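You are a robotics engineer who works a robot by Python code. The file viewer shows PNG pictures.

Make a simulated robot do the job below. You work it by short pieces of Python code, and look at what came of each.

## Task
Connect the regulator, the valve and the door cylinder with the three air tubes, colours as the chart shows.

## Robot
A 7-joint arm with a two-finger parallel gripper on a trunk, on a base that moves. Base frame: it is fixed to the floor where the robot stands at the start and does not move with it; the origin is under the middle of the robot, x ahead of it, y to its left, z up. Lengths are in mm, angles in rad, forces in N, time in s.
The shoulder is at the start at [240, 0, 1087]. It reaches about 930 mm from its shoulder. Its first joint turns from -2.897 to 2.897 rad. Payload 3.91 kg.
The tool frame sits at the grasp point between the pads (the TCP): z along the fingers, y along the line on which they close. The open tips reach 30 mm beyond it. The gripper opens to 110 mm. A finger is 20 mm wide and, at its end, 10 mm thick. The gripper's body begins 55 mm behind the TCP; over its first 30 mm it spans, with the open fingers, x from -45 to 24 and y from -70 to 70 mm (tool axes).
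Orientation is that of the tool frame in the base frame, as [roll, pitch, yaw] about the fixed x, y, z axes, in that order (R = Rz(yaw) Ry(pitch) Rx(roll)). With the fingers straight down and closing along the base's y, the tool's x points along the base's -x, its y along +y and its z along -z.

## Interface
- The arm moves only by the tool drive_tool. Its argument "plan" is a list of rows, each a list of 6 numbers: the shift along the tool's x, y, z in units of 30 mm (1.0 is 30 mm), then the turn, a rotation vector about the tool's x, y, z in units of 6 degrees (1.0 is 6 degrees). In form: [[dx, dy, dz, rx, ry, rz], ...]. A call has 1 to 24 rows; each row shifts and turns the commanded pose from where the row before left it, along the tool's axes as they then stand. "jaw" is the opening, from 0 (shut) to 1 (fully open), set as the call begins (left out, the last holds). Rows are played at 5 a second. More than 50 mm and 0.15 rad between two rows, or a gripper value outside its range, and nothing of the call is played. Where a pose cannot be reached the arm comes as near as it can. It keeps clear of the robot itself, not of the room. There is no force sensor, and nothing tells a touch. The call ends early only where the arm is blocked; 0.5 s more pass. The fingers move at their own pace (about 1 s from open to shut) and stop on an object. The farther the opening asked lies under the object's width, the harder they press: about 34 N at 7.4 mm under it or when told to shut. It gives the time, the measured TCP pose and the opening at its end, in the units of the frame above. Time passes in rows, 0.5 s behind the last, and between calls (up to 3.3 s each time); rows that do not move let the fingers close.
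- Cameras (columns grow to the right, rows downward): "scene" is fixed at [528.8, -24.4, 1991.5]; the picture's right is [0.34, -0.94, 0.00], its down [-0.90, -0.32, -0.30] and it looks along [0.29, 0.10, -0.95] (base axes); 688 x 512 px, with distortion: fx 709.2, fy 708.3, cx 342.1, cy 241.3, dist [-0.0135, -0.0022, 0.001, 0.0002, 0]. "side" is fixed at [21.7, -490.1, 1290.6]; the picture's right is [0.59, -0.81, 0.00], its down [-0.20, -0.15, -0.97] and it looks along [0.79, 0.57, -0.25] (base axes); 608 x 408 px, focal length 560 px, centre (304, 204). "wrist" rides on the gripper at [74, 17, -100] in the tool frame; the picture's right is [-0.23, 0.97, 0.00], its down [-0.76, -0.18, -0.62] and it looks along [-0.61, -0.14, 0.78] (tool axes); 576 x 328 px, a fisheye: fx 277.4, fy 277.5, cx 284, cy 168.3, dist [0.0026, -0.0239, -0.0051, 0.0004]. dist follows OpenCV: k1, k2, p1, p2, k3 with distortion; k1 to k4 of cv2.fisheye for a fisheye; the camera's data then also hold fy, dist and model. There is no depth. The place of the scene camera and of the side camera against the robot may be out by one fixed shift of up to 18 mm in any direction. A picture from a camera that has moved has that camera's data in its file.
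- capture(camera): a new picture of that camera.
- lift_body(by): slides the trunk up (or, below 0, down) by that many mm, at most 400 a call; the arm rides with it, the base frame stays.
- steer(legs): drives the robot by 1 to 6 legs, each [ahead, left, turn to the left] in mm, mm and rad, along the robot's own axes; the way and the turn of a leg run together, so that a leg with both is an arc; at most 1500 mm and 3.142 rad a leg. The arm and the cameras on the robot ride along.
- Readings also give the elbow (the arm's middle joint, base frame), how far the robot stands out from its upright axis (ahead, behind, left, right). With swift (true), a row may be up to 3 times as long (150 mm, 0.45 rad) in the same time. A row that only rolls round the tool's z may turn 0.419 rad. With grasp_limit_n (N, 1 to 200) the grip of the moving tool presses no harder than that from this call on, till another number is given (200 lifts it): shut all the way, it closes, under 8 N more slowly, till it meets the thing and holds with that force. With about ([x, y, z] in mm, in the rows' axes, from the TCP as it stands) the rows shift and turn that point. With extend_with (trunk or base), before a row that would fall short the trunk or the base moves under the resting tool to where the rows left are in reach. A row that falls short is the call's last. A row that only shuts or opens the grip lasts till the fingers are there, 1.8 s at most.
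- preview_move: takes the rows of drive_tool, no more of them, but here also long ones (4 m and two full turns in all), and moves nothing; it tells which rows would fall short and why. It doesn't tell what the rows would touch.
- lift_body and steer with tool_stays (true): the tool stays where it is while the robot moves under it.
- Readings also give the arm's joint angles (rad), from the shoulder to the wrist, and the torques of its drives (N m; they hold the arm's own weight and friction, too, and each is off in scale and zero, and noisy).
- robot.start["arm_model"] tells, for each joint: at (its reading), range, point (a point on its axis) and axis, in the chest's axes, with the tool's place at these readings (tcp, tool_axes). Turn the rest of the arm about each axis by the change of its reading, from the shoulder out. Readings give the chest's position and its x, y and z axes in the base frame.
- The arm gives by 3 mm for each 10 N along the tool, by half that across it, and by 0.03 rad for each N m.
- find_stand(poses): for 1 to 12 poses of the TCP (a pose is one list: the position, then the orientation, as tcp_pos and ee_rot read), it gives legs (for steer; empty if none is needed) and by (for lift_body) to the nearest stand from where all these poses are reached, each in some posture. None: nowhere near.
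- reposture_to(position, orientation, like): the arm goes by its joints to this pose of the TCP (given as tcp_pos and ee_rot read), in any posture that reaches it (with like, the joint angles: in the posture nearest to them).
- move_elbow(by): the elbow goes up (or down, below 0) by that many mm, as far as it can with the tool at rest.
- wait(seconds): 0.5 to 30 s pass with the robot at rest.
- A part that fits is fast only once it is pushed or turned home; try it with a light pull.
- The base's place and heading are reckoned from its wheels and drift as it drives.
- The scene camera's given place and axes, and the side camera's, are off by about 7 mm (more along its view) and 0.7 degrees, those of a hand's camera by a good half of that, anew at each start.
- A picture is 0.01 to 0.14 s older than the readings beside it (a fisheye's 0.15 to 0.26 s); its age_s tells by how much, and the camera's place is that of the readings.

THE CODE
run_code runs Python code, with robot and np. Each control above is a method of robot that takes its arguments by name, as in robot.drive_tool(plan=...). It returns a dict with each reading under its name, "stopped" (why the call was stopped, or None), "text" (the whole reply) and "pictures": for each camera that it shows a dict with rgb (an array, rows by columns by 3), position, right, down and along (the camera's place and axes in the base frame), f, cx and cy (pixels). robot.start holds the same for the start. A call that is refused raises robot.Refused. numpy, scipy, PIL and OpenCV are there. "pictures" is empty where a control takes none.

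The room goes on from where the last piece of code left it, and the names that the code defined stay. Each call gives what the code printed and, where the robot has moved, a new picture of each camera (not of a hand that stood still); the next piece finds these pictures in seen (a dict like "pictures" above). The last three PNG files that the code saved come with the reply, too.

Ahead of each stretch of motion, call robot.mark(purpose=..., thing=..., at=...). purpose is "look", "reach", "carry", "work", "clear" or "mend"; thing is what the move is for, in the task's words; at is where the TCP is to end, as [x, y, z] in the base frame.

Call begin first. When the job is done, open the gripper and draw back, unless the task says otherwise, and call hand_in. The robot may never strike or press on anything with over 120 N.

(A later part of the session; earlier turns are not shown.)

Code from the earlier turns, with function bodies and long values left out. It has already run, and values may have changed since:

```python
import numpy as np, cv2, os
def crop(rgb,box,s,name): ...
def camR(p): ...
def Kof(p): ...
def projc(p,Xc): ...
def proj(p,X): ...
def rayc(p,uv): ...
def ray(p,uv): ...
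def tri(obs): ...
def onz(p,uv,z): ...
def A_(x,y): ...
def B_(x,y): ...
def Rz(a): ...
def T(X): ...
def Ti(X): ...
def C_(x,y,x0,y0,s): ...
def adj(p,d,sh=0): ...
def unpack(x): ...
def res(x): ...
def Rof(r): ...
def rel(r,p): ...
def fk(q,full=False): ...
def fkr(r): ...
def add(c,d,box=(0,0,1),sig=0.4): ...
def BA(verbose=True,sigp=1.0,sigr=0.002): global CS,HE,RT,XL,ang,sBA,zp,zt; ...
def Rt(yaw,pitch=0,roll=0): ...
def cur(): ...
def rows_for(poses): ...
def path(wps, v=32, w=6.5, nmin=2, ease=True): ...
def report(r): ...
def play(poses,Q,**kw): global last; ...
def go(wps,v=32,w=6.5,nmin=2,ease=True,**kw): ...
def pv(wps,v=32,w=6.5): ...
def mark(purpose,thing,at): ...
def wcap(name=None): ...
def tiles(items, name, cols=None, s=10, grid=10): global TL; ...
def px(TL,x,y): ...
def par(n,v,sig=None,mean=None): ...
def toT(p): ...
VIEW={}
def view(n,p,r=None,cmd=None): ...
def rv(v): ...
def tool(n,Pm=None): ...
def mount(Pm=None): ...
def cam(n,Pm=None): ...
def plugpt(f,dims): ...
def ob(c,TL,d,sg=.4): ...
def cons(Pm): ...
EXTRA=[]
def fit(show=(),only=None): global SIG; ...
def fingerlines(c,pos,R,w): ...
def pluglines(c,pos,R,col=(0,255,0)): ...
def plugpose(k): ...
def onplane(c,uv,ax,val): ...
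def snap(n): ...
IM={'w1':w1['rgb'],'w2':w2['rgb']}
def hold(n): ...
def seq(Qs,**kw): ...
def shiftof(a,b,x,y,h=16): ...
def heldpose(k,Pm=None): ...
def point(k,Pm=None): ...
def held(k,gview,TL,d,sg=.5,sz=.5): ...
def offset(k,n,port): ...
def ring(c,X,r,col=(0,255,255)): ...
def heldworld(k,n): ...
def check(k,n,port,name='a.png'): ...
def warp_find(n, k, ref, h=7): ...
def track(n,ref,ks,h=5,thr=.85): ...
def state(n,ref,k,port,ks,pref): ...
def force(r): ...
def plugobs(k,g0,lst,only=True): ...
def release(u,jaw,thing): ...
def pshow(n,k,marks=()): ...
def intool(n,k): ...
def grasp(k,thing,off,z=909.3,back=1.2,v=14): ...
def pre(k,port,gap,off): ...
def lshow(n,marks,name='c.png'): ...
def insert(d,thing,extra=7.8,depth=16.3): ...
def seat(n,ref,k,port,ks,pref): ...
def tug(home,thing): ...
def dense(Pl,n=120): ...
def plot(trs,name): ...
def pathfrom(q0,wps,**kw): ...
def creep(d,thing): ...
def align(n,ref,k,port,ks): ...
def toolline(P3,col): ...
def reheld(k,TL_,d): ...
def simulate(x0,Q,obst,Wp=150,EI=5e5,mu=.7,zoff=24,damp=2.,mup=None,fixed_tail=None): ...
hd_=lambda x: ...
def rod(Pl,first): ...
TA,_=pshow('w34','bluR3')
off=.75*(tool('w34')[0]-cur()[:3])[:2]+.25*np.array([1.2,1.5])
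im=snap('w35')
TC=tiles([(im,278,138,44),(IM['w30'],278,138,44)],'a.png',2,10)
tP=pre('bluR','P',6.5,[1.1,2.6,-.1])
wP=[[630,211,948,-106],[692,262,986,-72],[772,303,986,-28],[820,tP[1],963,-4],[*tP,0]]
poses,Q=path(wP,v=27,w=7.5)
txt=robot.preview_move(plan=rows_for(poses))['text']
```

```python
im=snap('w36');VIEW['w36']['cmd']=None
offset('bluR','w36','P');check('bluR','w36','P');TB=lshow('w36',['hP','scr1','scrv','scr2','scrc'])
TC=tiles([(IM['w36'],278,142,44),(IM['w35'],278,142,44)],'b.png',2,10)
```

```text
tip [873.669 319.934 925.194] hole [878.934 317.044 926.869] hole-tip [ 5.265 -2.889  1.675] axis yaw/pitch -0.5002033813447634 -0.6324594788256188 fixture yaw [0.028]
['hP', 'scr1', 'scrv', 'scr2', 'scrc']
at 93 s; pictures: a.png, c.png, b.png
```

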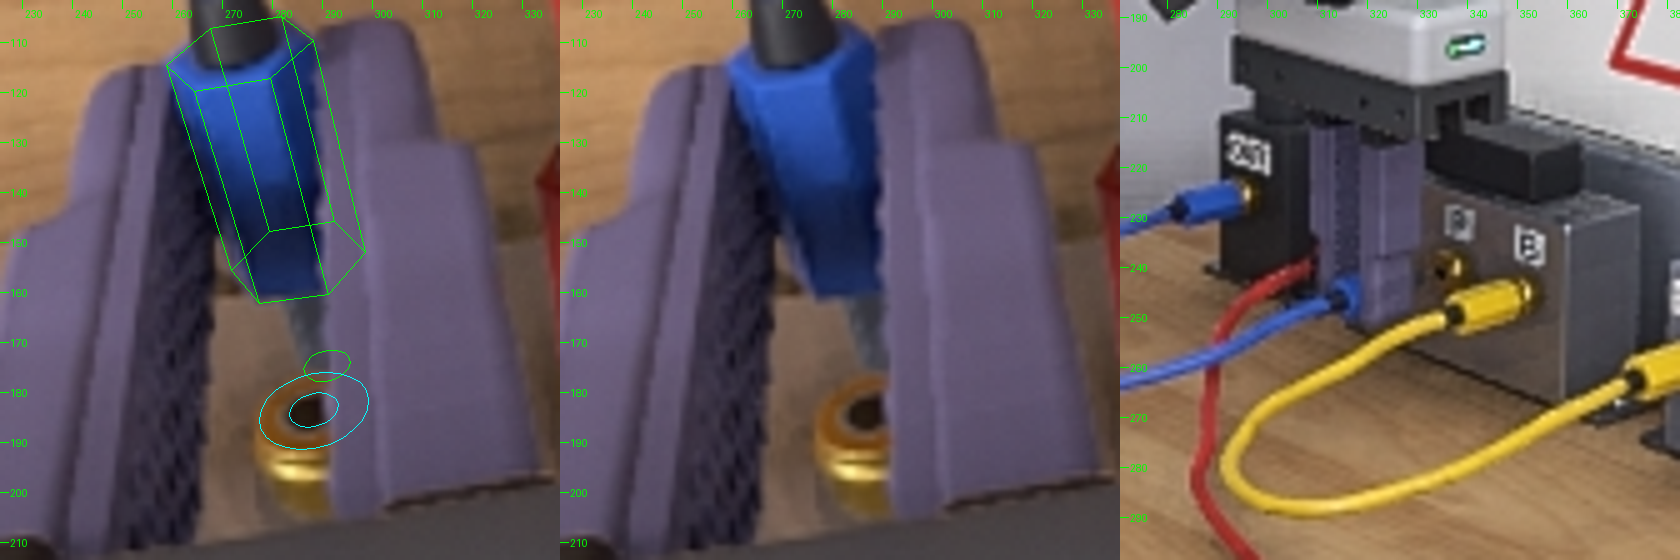

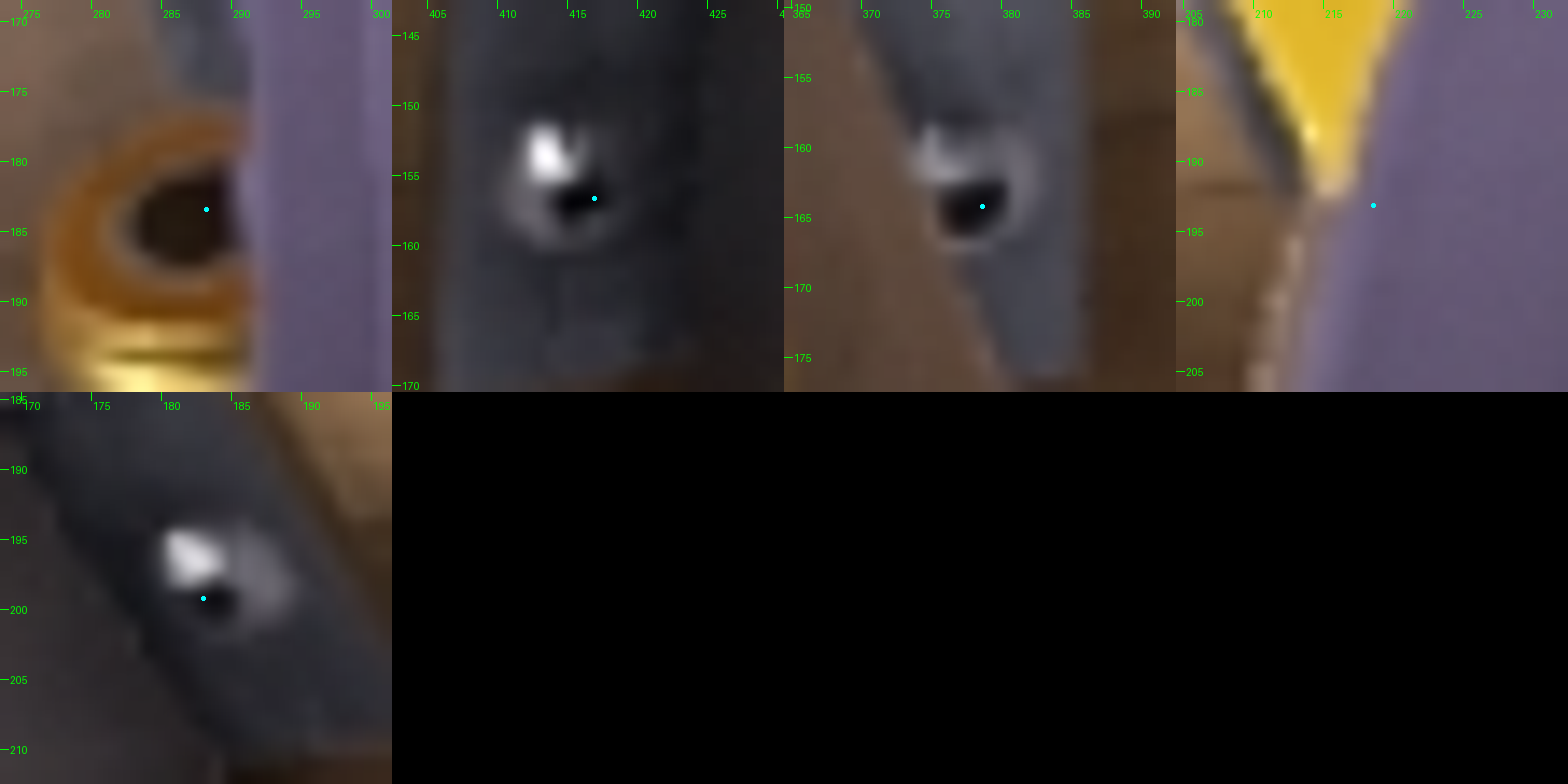

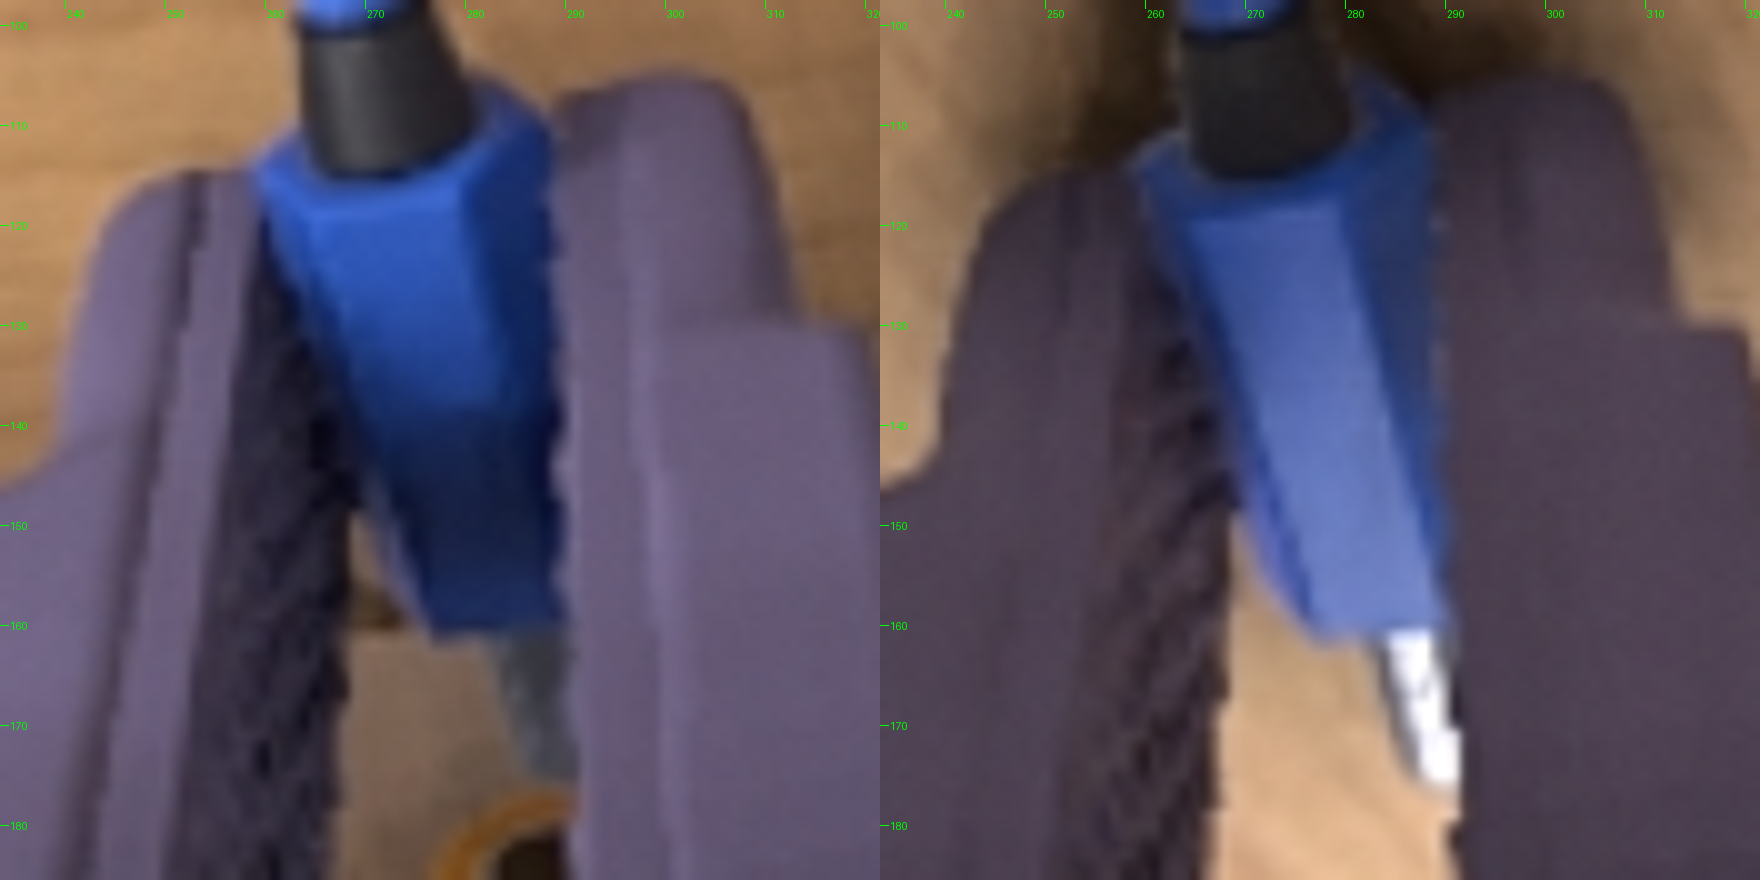

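```python
ob('w36',TB,{'hP':(201,218)},.35);ob('w36',TB,{'scr1':(577,201),'scrv':(972,208),'scrc':(215,603)},.45)
reheld('bluR',TC,dict(r3=(251,168),r2=(312,220),r1=(460,198),r0=(549,118),f2=(436,646),f3=(382,582),tiptop=(575,787)))
fit(['H_bluR','v_w36'],only=['H_bluR','v_w36','v_w35']);print(tool('w36')[0]-cur()[:3]);d=offset('bluR','w36','P')
if abs(d[1])<5 and abs(d[2])<3.5 and d[0]>4: r=creep([d[0]-2.6,d[1]*.9,d[2]*.85],'blue air tube to valve port P')
```

```text
cost 187.1 dof 908
  big sc e2 [ 0.759 -1.628]
  big tool ('fing', 1, -1, 68.2) [0.426 0.918]
  big w23 ('yelF2', 'f0') [0.073 1.616]
H_bluR [-1.932  0.025 23.878 -0.069  0.013  0.004] +- [0.423 0.158 0.663 0.023 0.012 0.006]
v_w36 [-0.758  0.385  0.477  0.001 -0.    -0.001] +- [0.372 0.212 0.407 0.002 0.002 0.002]
[ 1.594  5.89  -1.274]
tip [872.943 320.393 925.361] hole [878.934 317.044 926.869] hole-tip [ 5.991 -3.349  1.508] axis yaw/pitch -0.3946381036377571 -0.7788542475429237 fixture yaw [0.028]
t 93.4 stopped None cmd [842.589 311.618 952.206   0.   ] tcp [842.816 315.527 951.5  ] fk [844.76  315.792 950.26 ] rot err [-0.001 -0.     0.002] w 14.7
  q [-1.309, 1.881, 1.475, 1.74, -1.892, -1.611, -0.539] tau [-0.45, 15.91, -8.21, -2.86, -0.06, -0.1, -0.09] elbow [ 518.22   474.229 1131.7  ] chest z 1017.1
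at 93 s; pictures: scene, wrist, side
```

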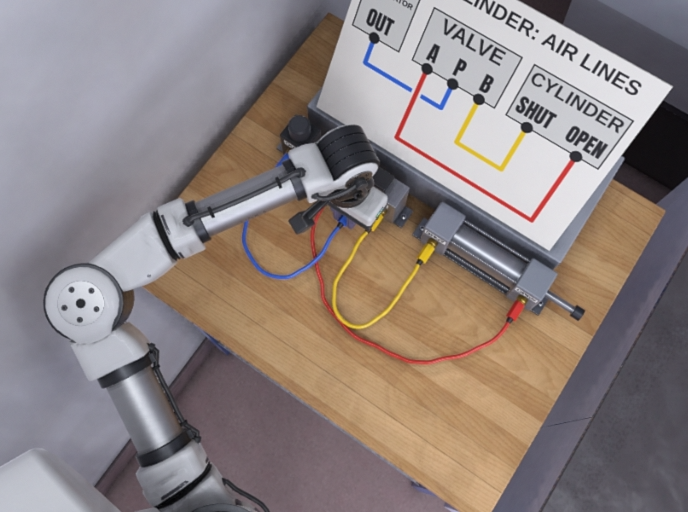

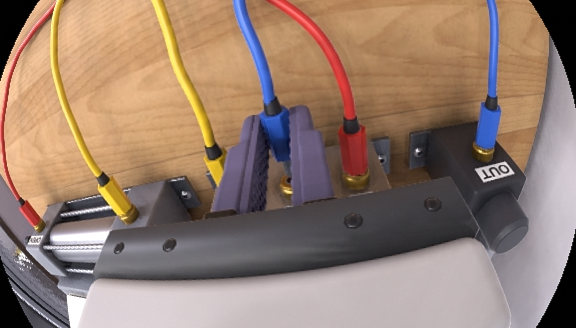

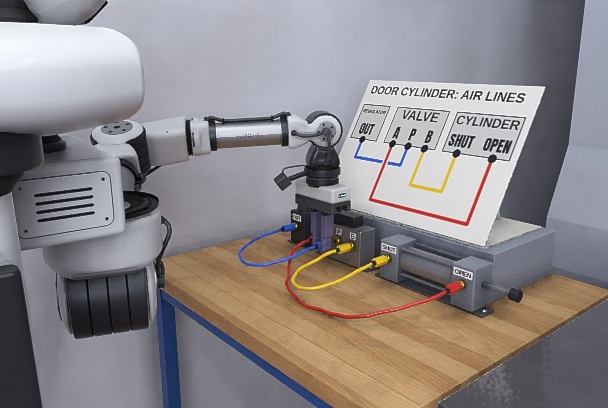

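```python
im=snap('w37');VIEW['w37']['cmd']=None;track('w37','w36',['scr1','scrv','scrc']);fit(only=['v_w37']);print(tool('w37')[0]-cur()[:3]);d=offset('bluR','w37','P');check('bluR','w37','P')
tiles([(IM['w37'],286,176,16),(IM['w19'],286,176,16),(IM['w31'],286,176,16)],'c.png',3,18,5)
```

```text
scr1 0.994 [419.083 153.328] [-1.811  1.714]
scrv 0.954 [381.651 160.599] [-1.301  1.487]
scrc 0.986 [185.091 196.353] [-1.245  1.414]
cost 191.0 dof 932
  big sc e2 [ 0.759 -1.628]
  big tool ('fing', 1, -1, 68.2) [0.426 0.918]
  big w23 ('yelF2', 'f0') [0.073 1.616]
[ 0.898  5.554 -1.455]
tip [875.622 317.073 926.441] hole [878.934 317.044 926.869] hole-tip [ 3.312 -0.028  0.428] axis yaw/pitch -0.3453499104242982 -0.8159405356065887 fixture yaw [0.028]
at 93 s; pictures: a.png, b.png, c.png
```

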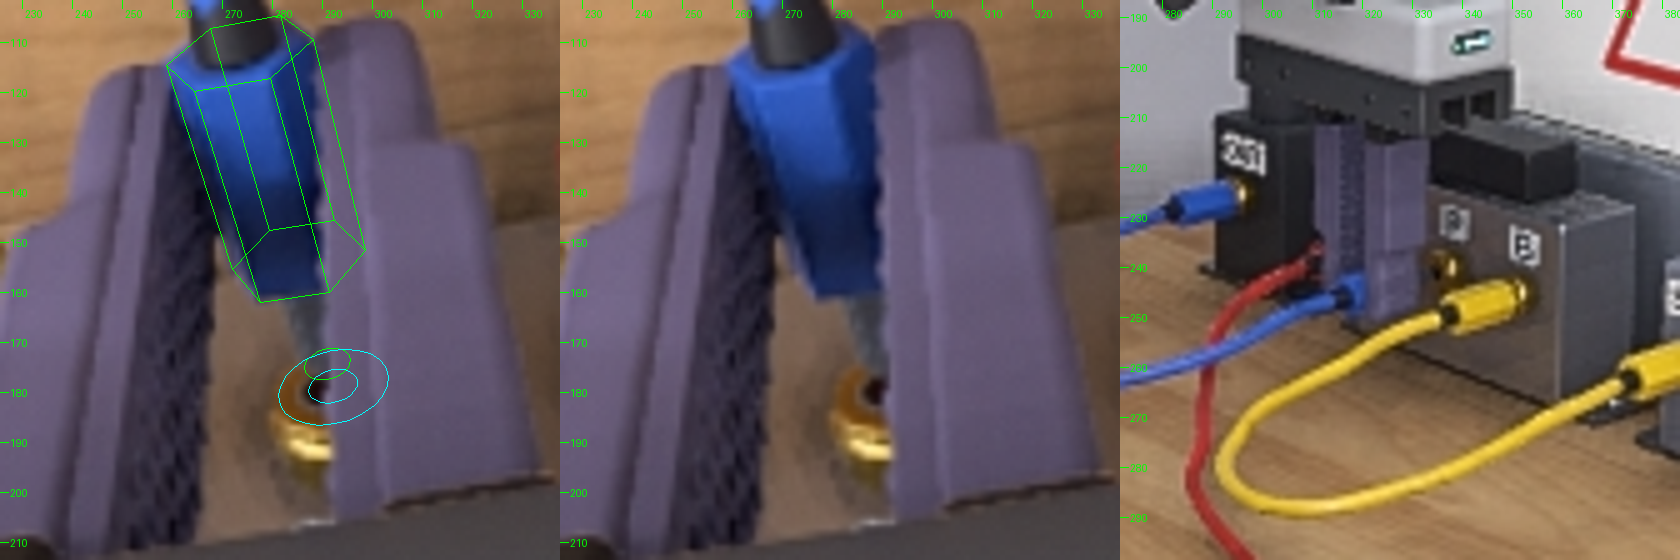

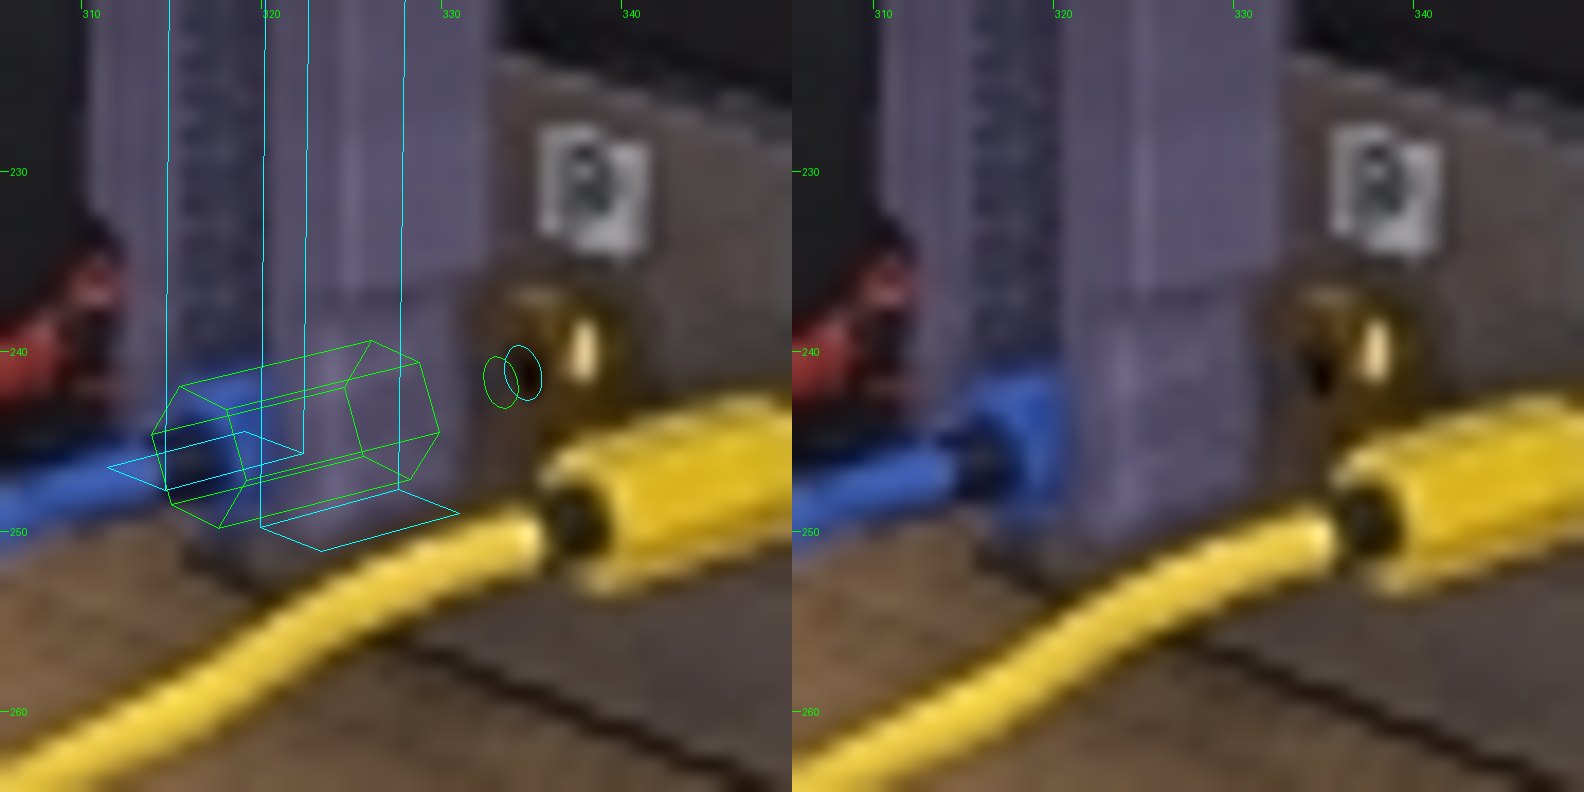

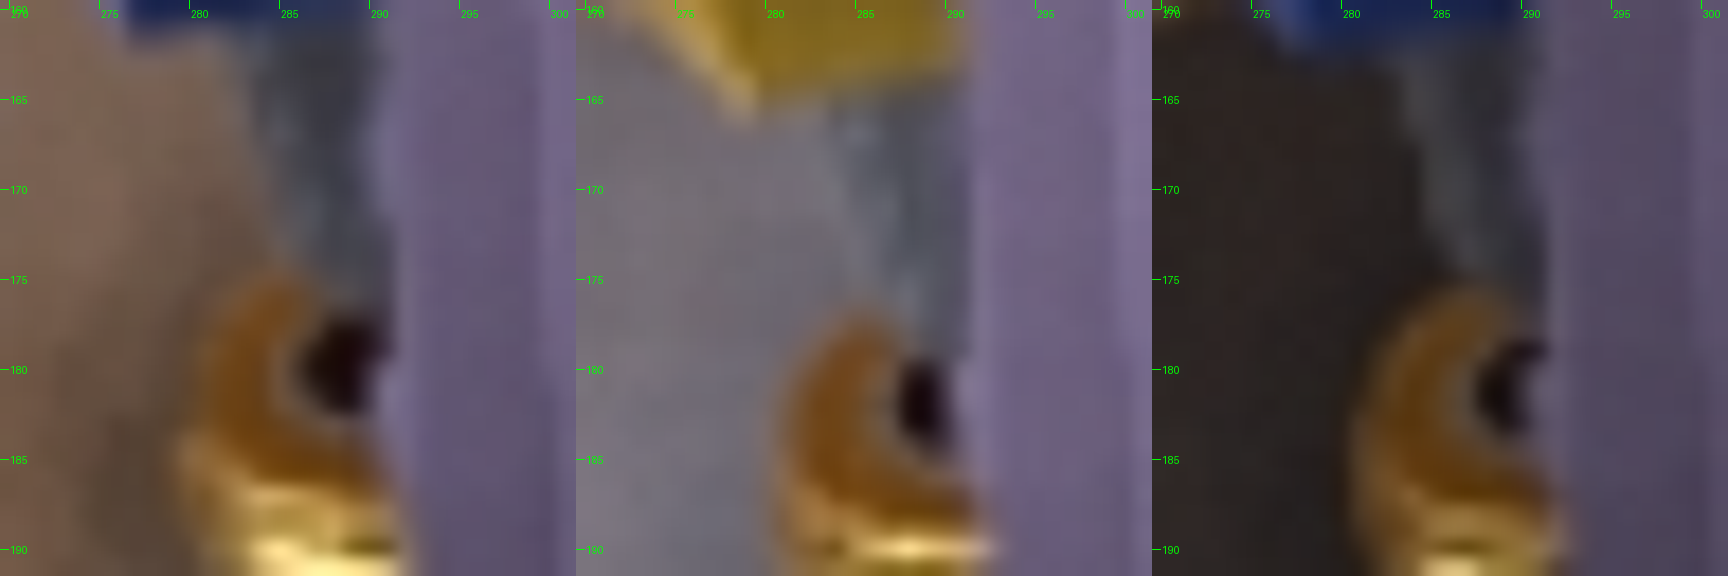

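```python
home=insert([3.4,-.45,.45],'blue air tube into valve port P')
```

```text
t 94.8 stopped None cmd [853.489 311.168 952.656   0.   ] tcp [847.724 314.97  953.2  ] fk [848.029 314.803 952.659] rot err [-0.001  0.02   0.009] w 14.7
  q [-1.278, 1.878, 1.482, 1.703, -1.897, -1.634, -0.531] tau [2.64, 16.6, -10.31, -6.43, 2.38, 4.05, -0.09] elbow [ 526.141  470.127 1128.9  ] chest z 1017.9
force [20.439 -0.079]
NOT ENTERED
at 95 s; pictures: scene, wrist, side
```

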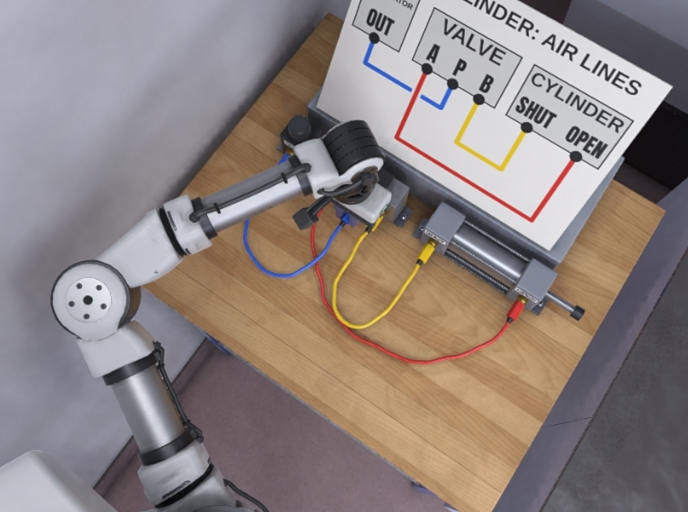

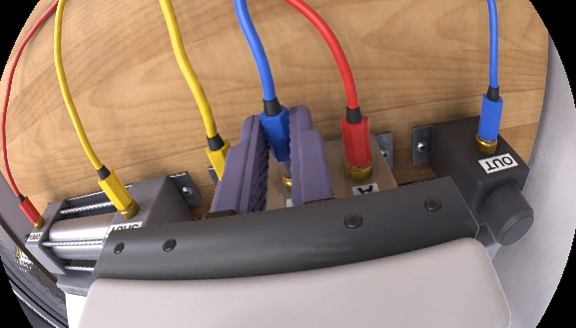

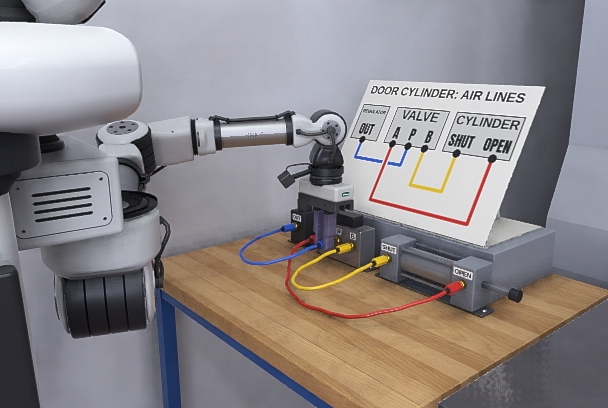

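```python
_view=view
def view(n,p,r=None,cmd=None): return _view(n,p,r,None)
seat('w38','w37','bluR','P',['scr1','scrv','scrc'],'w37')
```

```text
scr1 0.982 [421.947 147.818] [-0.249 -0.241]
scrv 0.967 [384.589 155.019] [ 0.538 -0.692]
scrc 0.98 [186.087 192.41 ] [-0.041 -0.508]
plug shift [-0.125 -0.099]
cost 192.2 dof 944
  big sc e2 [ 0.759 -1.628]
  big tool ('fing', 1, -1, 68.2) [0.426 0.918]
  big w23 ('yelF2', 'f0') [0.073 1.616]
tool-cmd [-4.753  3.944  0.066]
tip [880.389 314.802 927.789] hole [878.934 317.044 926.869] hole-tip [-1.455  2.242 -0.92 ] axis yaw/pitch -0.68519144388798 -1.9348764971186736 fixture yaw [0.028]
at 95 s; pictures: a.png
```

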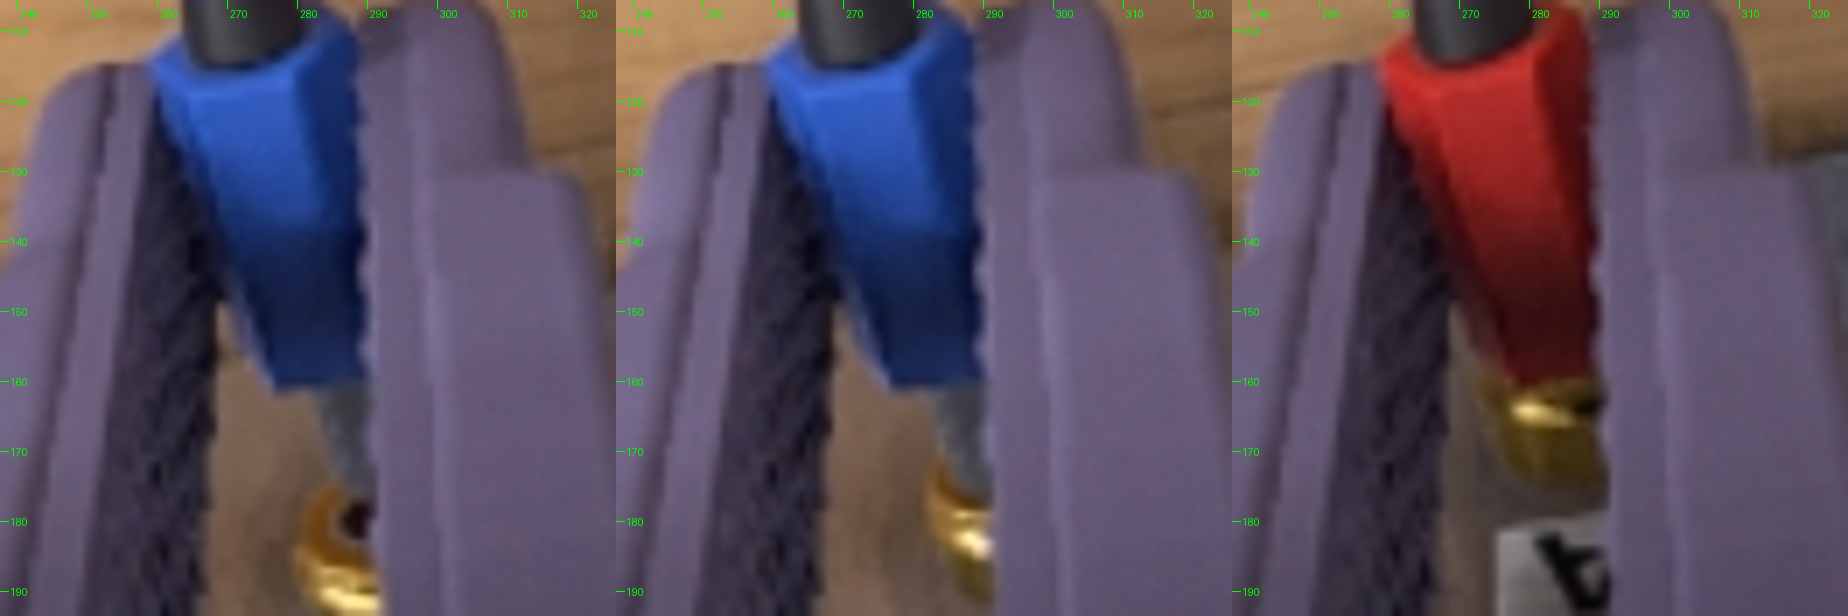

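```python
c=cur();t=[844.2,c[1]+1.9,c[2]-.9]
mark('mend','blue air tube at valve port P',t)
r=seq([[849,c[1],c[2],0],[845,c[1]+.3,c[2]-.1,0],[844.2,t[1],t[2],0],[*t,0]]);print(force(r))
```

```text
t 95.9 stopped None cmd [844.2   313.068 951.756   0.   ] tcp [845.657 315.351 950.   ] fk [844.472 317.083 950.746] rot err [-0.002  0.001  0.005] w 14.7
  q [-1.306, 1.887, 1.482, 1.735, -1.895, -1.604, -0.536] tau [-1.06, 15.63, -8.8, -2.22, 0.02, -0.04, -0.07] elbow [ 519.637  473.571 1134.3  ] chest z 1017.8
[-0.105  0.164]
at 96 s; pictures: scene, wrist, side
```

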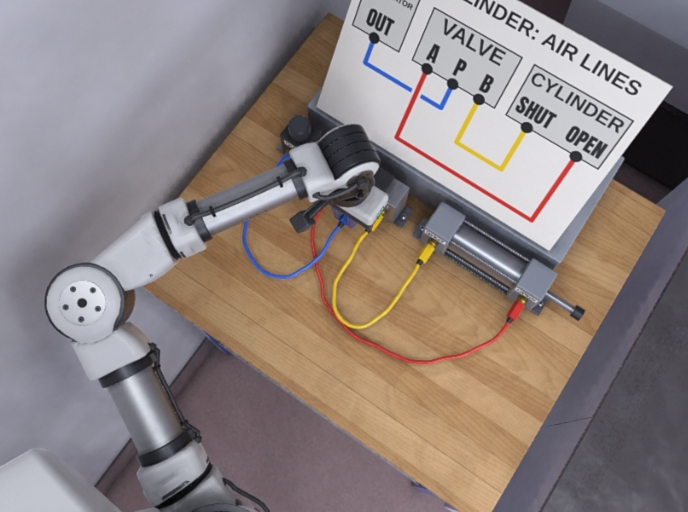

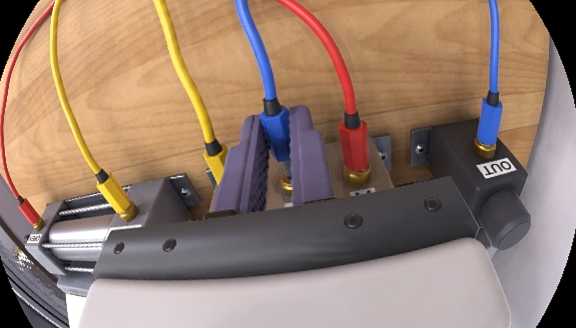

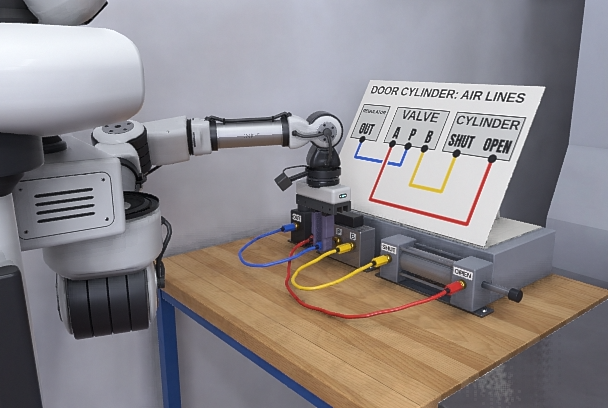

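```python
im=snap('w39');track('w39','w37',['scr1','scrv','scrc']);print('plug shift',shiftof(IM['w37'],im,274,118,12));fit(only=['v_w39']);print(tool('w39')[0]-cur()[:3]);d=offset('bluR','w39','P');check('bluR','w39','P')
tiles([(IM['w39'],286,176,16),(IM['w37'],286,176,16),(IM['w6'],286,176,16)],'c.png',3,18,5)
```

```text
scr1 0.982 [420.384 150.218] [-0.949 -1.141]
scrv 0.943 [382.577 157.249] [-0.562 -1.692]
scrc 0.988 [184.866 193.921] [-0.641 -1.208]
plug shift [-0.083 -0.044]
cost 193.3 dof 944
  big sc e2 [ 0.759 -1.628]
  big tool ('fing', 1, -1, 68.2) [0.426 0.918]
  big w23 ('yelF2', 'f0') [0.073 1.616]
[ 1.814  3.475 -0.955]
tip [878.176 316.339 926.528] hole [878.934 317.044 926.869] hole-tip [0.758 0.705 0.341] axis yaw/pitch -0.4875253932422318 -0.7506328540336175 fixture yaw [0.028]
at 96 s; pictures: a.png, b.png, c.png
```

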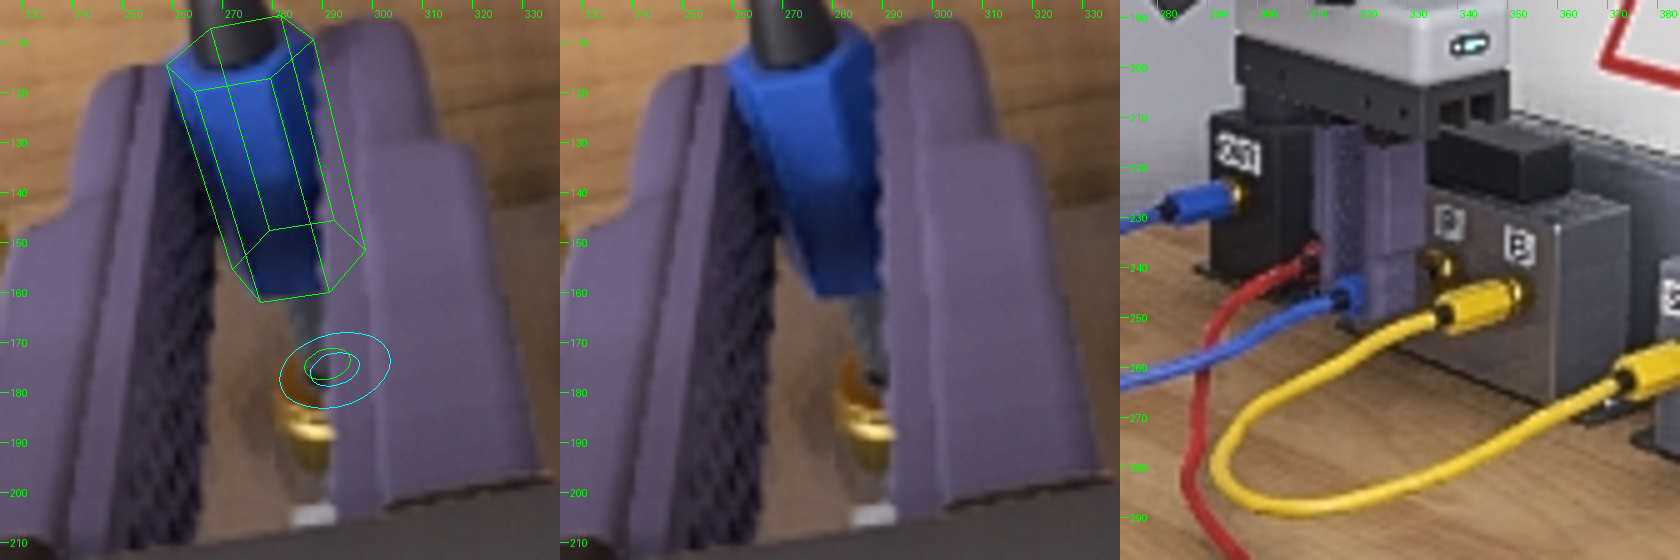

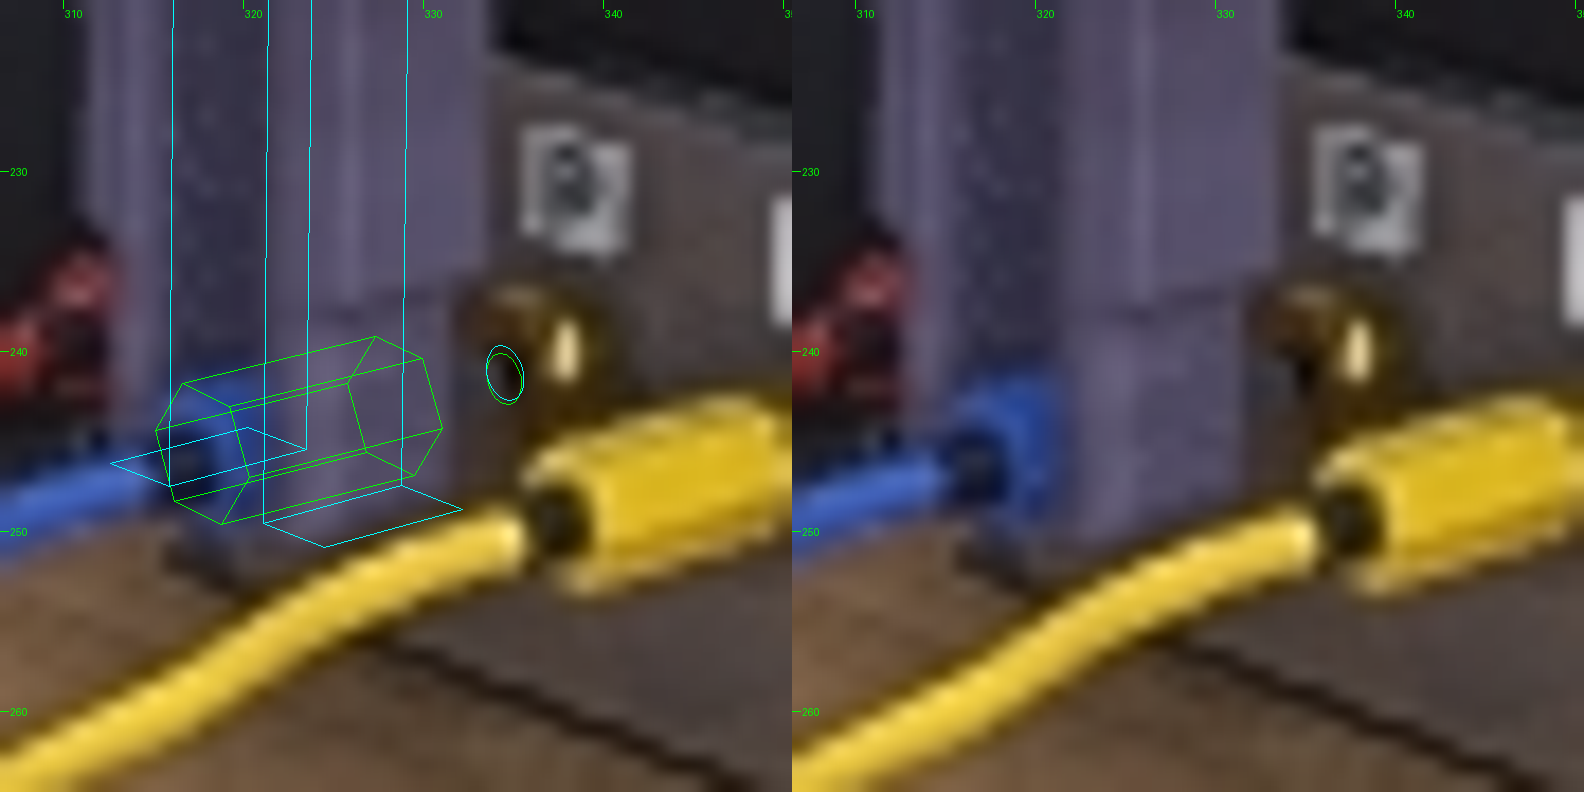

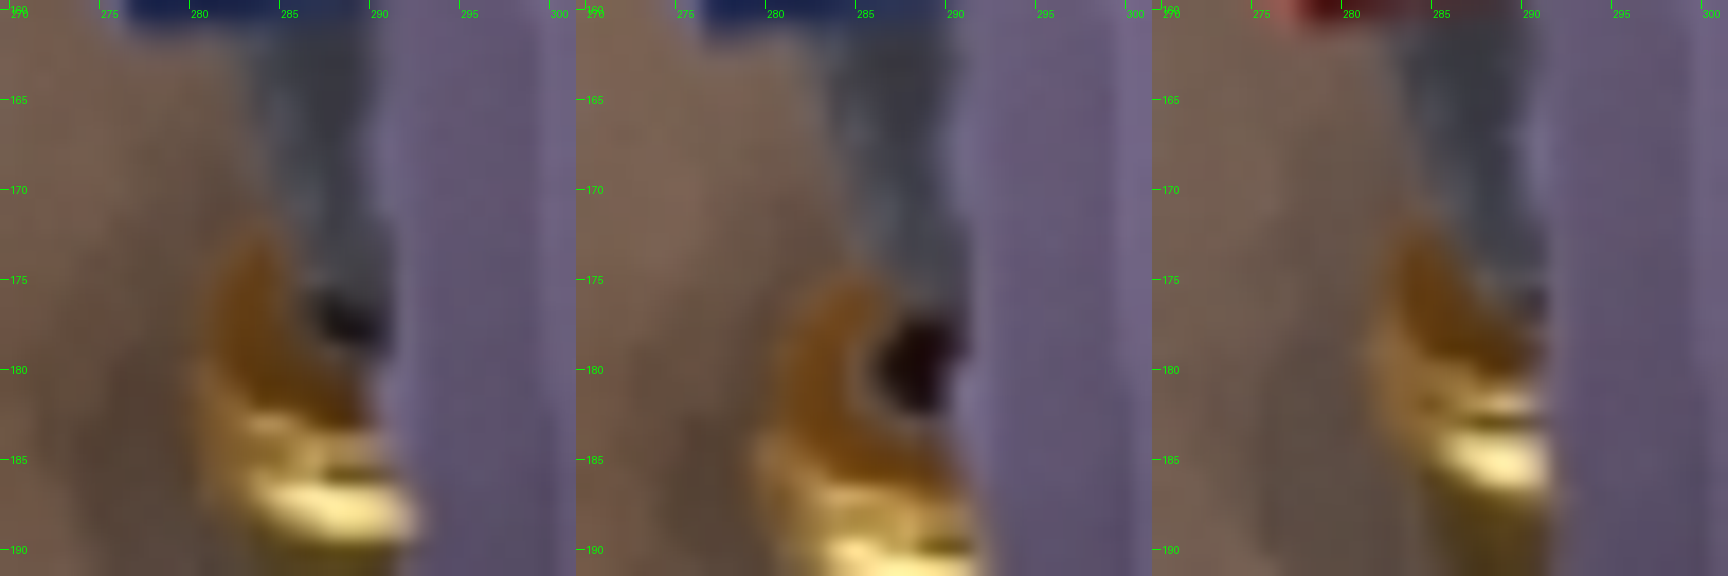

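```python
c=cur();v,z=c[1]+.45,c[2]+.4;u0=c[0]+1.4;home=u0+16.3
mark('work','blue air tube into valve port P',[home,v,z])
r=seq([[u,v,z,0] for u in (c[0]+.5,u0+1.2,u0+3.2,u0+5.5)]);f=force(r);print('force',f)
if f[0]<8 and not r['stopped']:
    r=seq([[u,v,z,0] for u in (u0+9,u0+13,home+1,home+5,home+7.8)]);print('force',force(r))
else: print('NOT ENTERED')
```

```text
t 97.0 stopped None cmd [851.1   313.518 952.156   0.   ] tcp [850.656 316.784 949.4  ] fk [850.044 316.918 951.588] rot err [-0.002  0.003  0.003] w 14.7
  q [-1.29, 1.885, 1.485, 1.712, -1.894, -1.609, -0.531] tau [0.15, 16.55, -8.57, -2.64, 0.07, 0.22, -0.08] elbow [ 522.592  470.632 1130.9  ] chest z 1017.8
force [ 0.979 -0.222]
t 98.2 stopped None cmd [869.7   313.518 952.156   0.   ] tcp [864.119 316.743 950.5  ] fk [863.062 316.255 951.594] rot err [-0.002  0.016  0.003] w 14.7
  q [-1.244, 1.876, 1.499, 1.648, -1.89, -1.63, -0.51] tau [2.41, 17.52, -10.56, -5.65, 1.73, 2.99, -0.05] elbow [ 537.641  463.459 1128.4  ] chest z 1018.3
force [15.027  0.196]
at 98 s; pictures: scene, wrist, side
```

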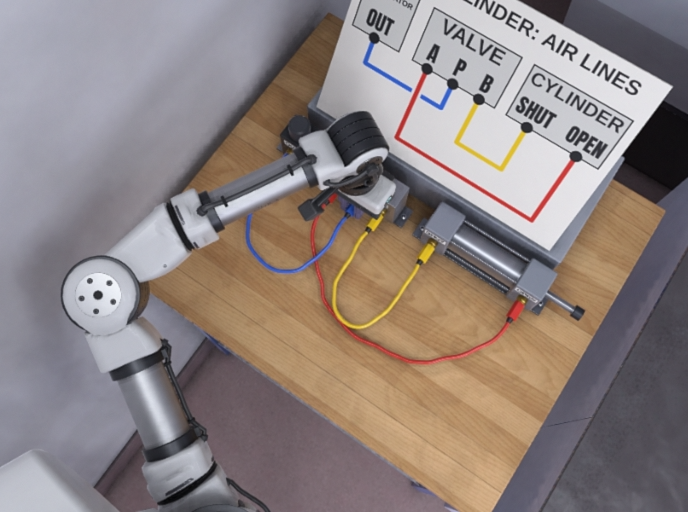

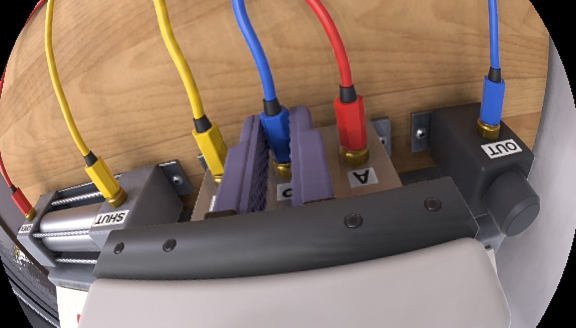

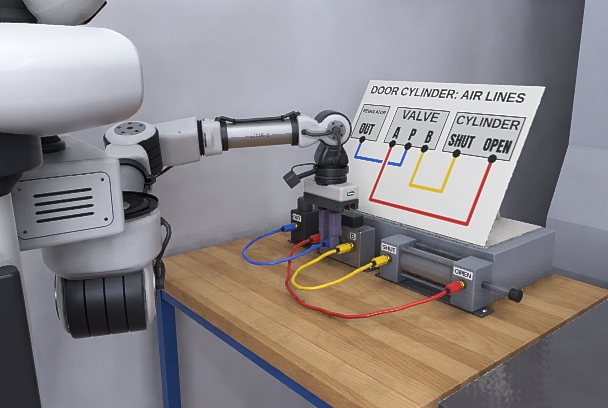

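```python
seat('w40','w39','bluR','P',['scr1','scrv','scrc'],'w39')
```

```text
scr1 0.981 [421.124 134.665] [-0.783  1.211]
scrv 0.944 [382.48  141.531] [0.521 0.58 ]
scrc 0.971 [176.598 181.2  ] [0.603 0.609]
plug shift [-0.102 -0.147]
cost 196.3 dof 956
  big sc e2 [ 0.759 -1.628]
  big tool ('fing', 1, -1, 68.2) [0.426 0.918]
  big w23 ('yelF2', 'f0') [0.073 1.616]
tool-cmd [-6.373  3.278 -1.133]
tip [895.061 316.606 926.193] hole [878.934 317.044 926.869] hole-tip [-16.127   0.438   0.676] axis yaw/pitch -0.43230629816304095 -1.7484100252861587 fixture yaw [0.028]
at 98 s; pictures: a.png
```

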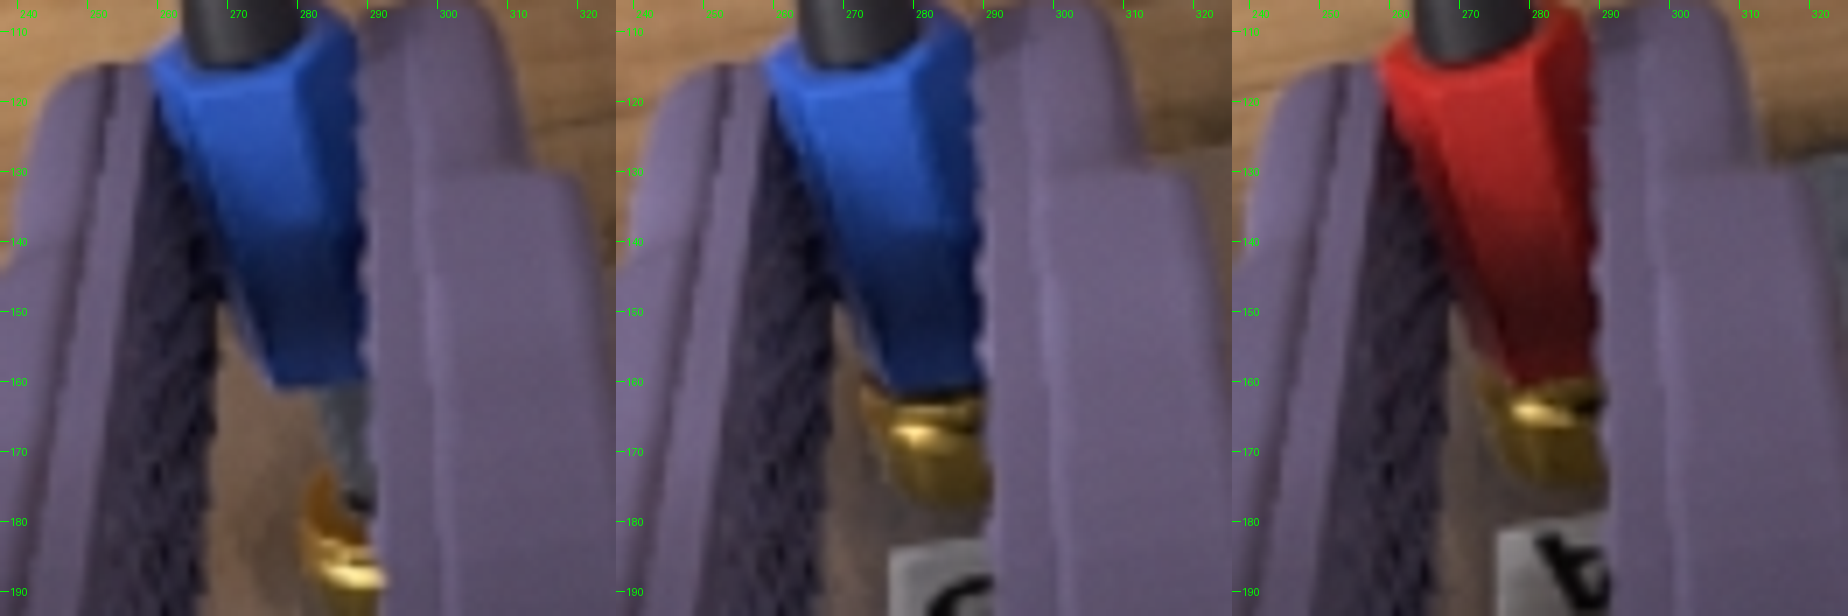

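```python
c=cur();mark('work','blue air tube into valve port P',[c[0]+3.5,c[1],c[2]])
r=seq([[c[0]+2,c[1],c[2],0],[c[0]+3.6,c[1],c[2],0]]);print('force',force(r))
```

```text
t 98.9 stopped None cmd [873.3   313.518 952.156   0.   ] tcp [864.538 316.337 951.9  ] fk [864.237 317.139 951.958] rot err [-0.001  0.025  0.004] w 14.8
  q [-1.234, 1.874, 1.503, 1.632, -1.892, -1.642, -0.503] tau [2.99, 17.64, -10.83, -7.68, 2.94, 4.79, -0.02] elbow [ 539.353  460.913 1127.1  ] chest z 1018.6
force [24.437  1.111]
at 99 s; pictures: scene, wrist, side
```

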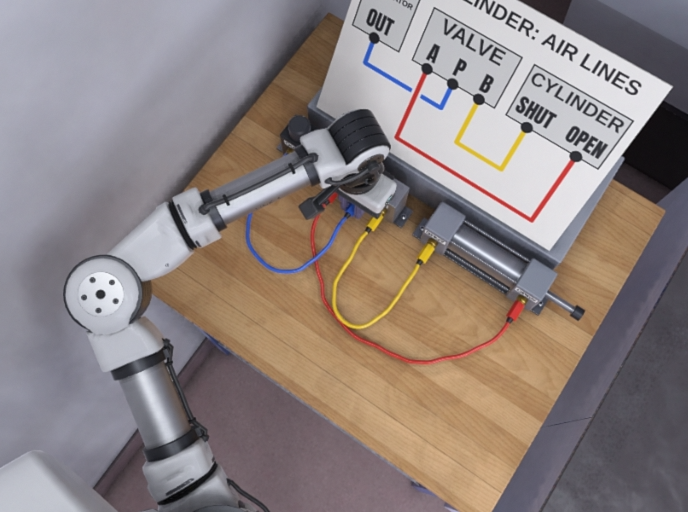

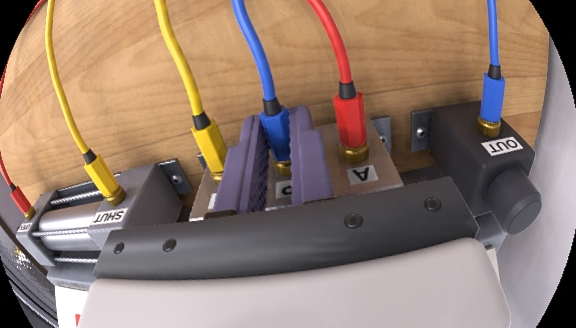

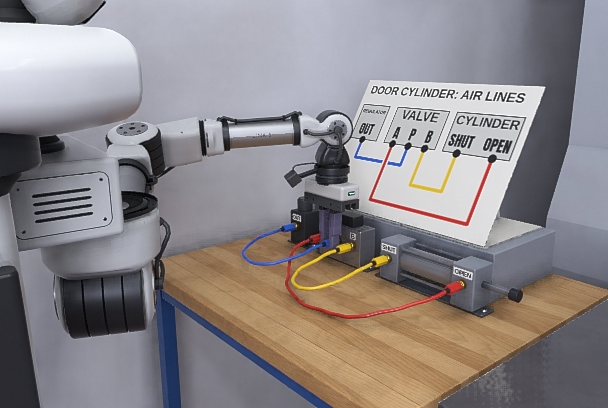

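```python
seat('w41','w39','bluR','P',['scr1','scrv','scrc'],'w39')
tiles([(IM[n],282,165,16) for n in('w8','w10','w15','w21','w28','w33','w40','w41')],'b.png',4,13,5)
```

```text
scr1 0.977 [421.319 133.554] [0.217 0.511]
scrv 0.908 [382.763 140.236] [ 1.721 -0.32 ]
scrc 0.964 [175.884 180.287] [0.703 0.009]
plug shift [-0.181 -0.269]
cost 196.9 dof 956
  big sc e2 [ 0.759 -1.628]
  big tool ('fing', 1, -1, 68.2) [0.426 0.918]
  big w23 ('yelF2', 'f0') [0.073 1.616]
tool-cmd [-8.313  3.443 -0.654]
tip [896.477 316.736 926.364] hole [878.934 317.044 926.869] hole-tip [-17.543   0.308   0.505] axis yaw/pitch -0.46716449396536075 -2.308088331849512 fixture yaw [0.028]
at 99 s; pictures: a.png, b.png
```

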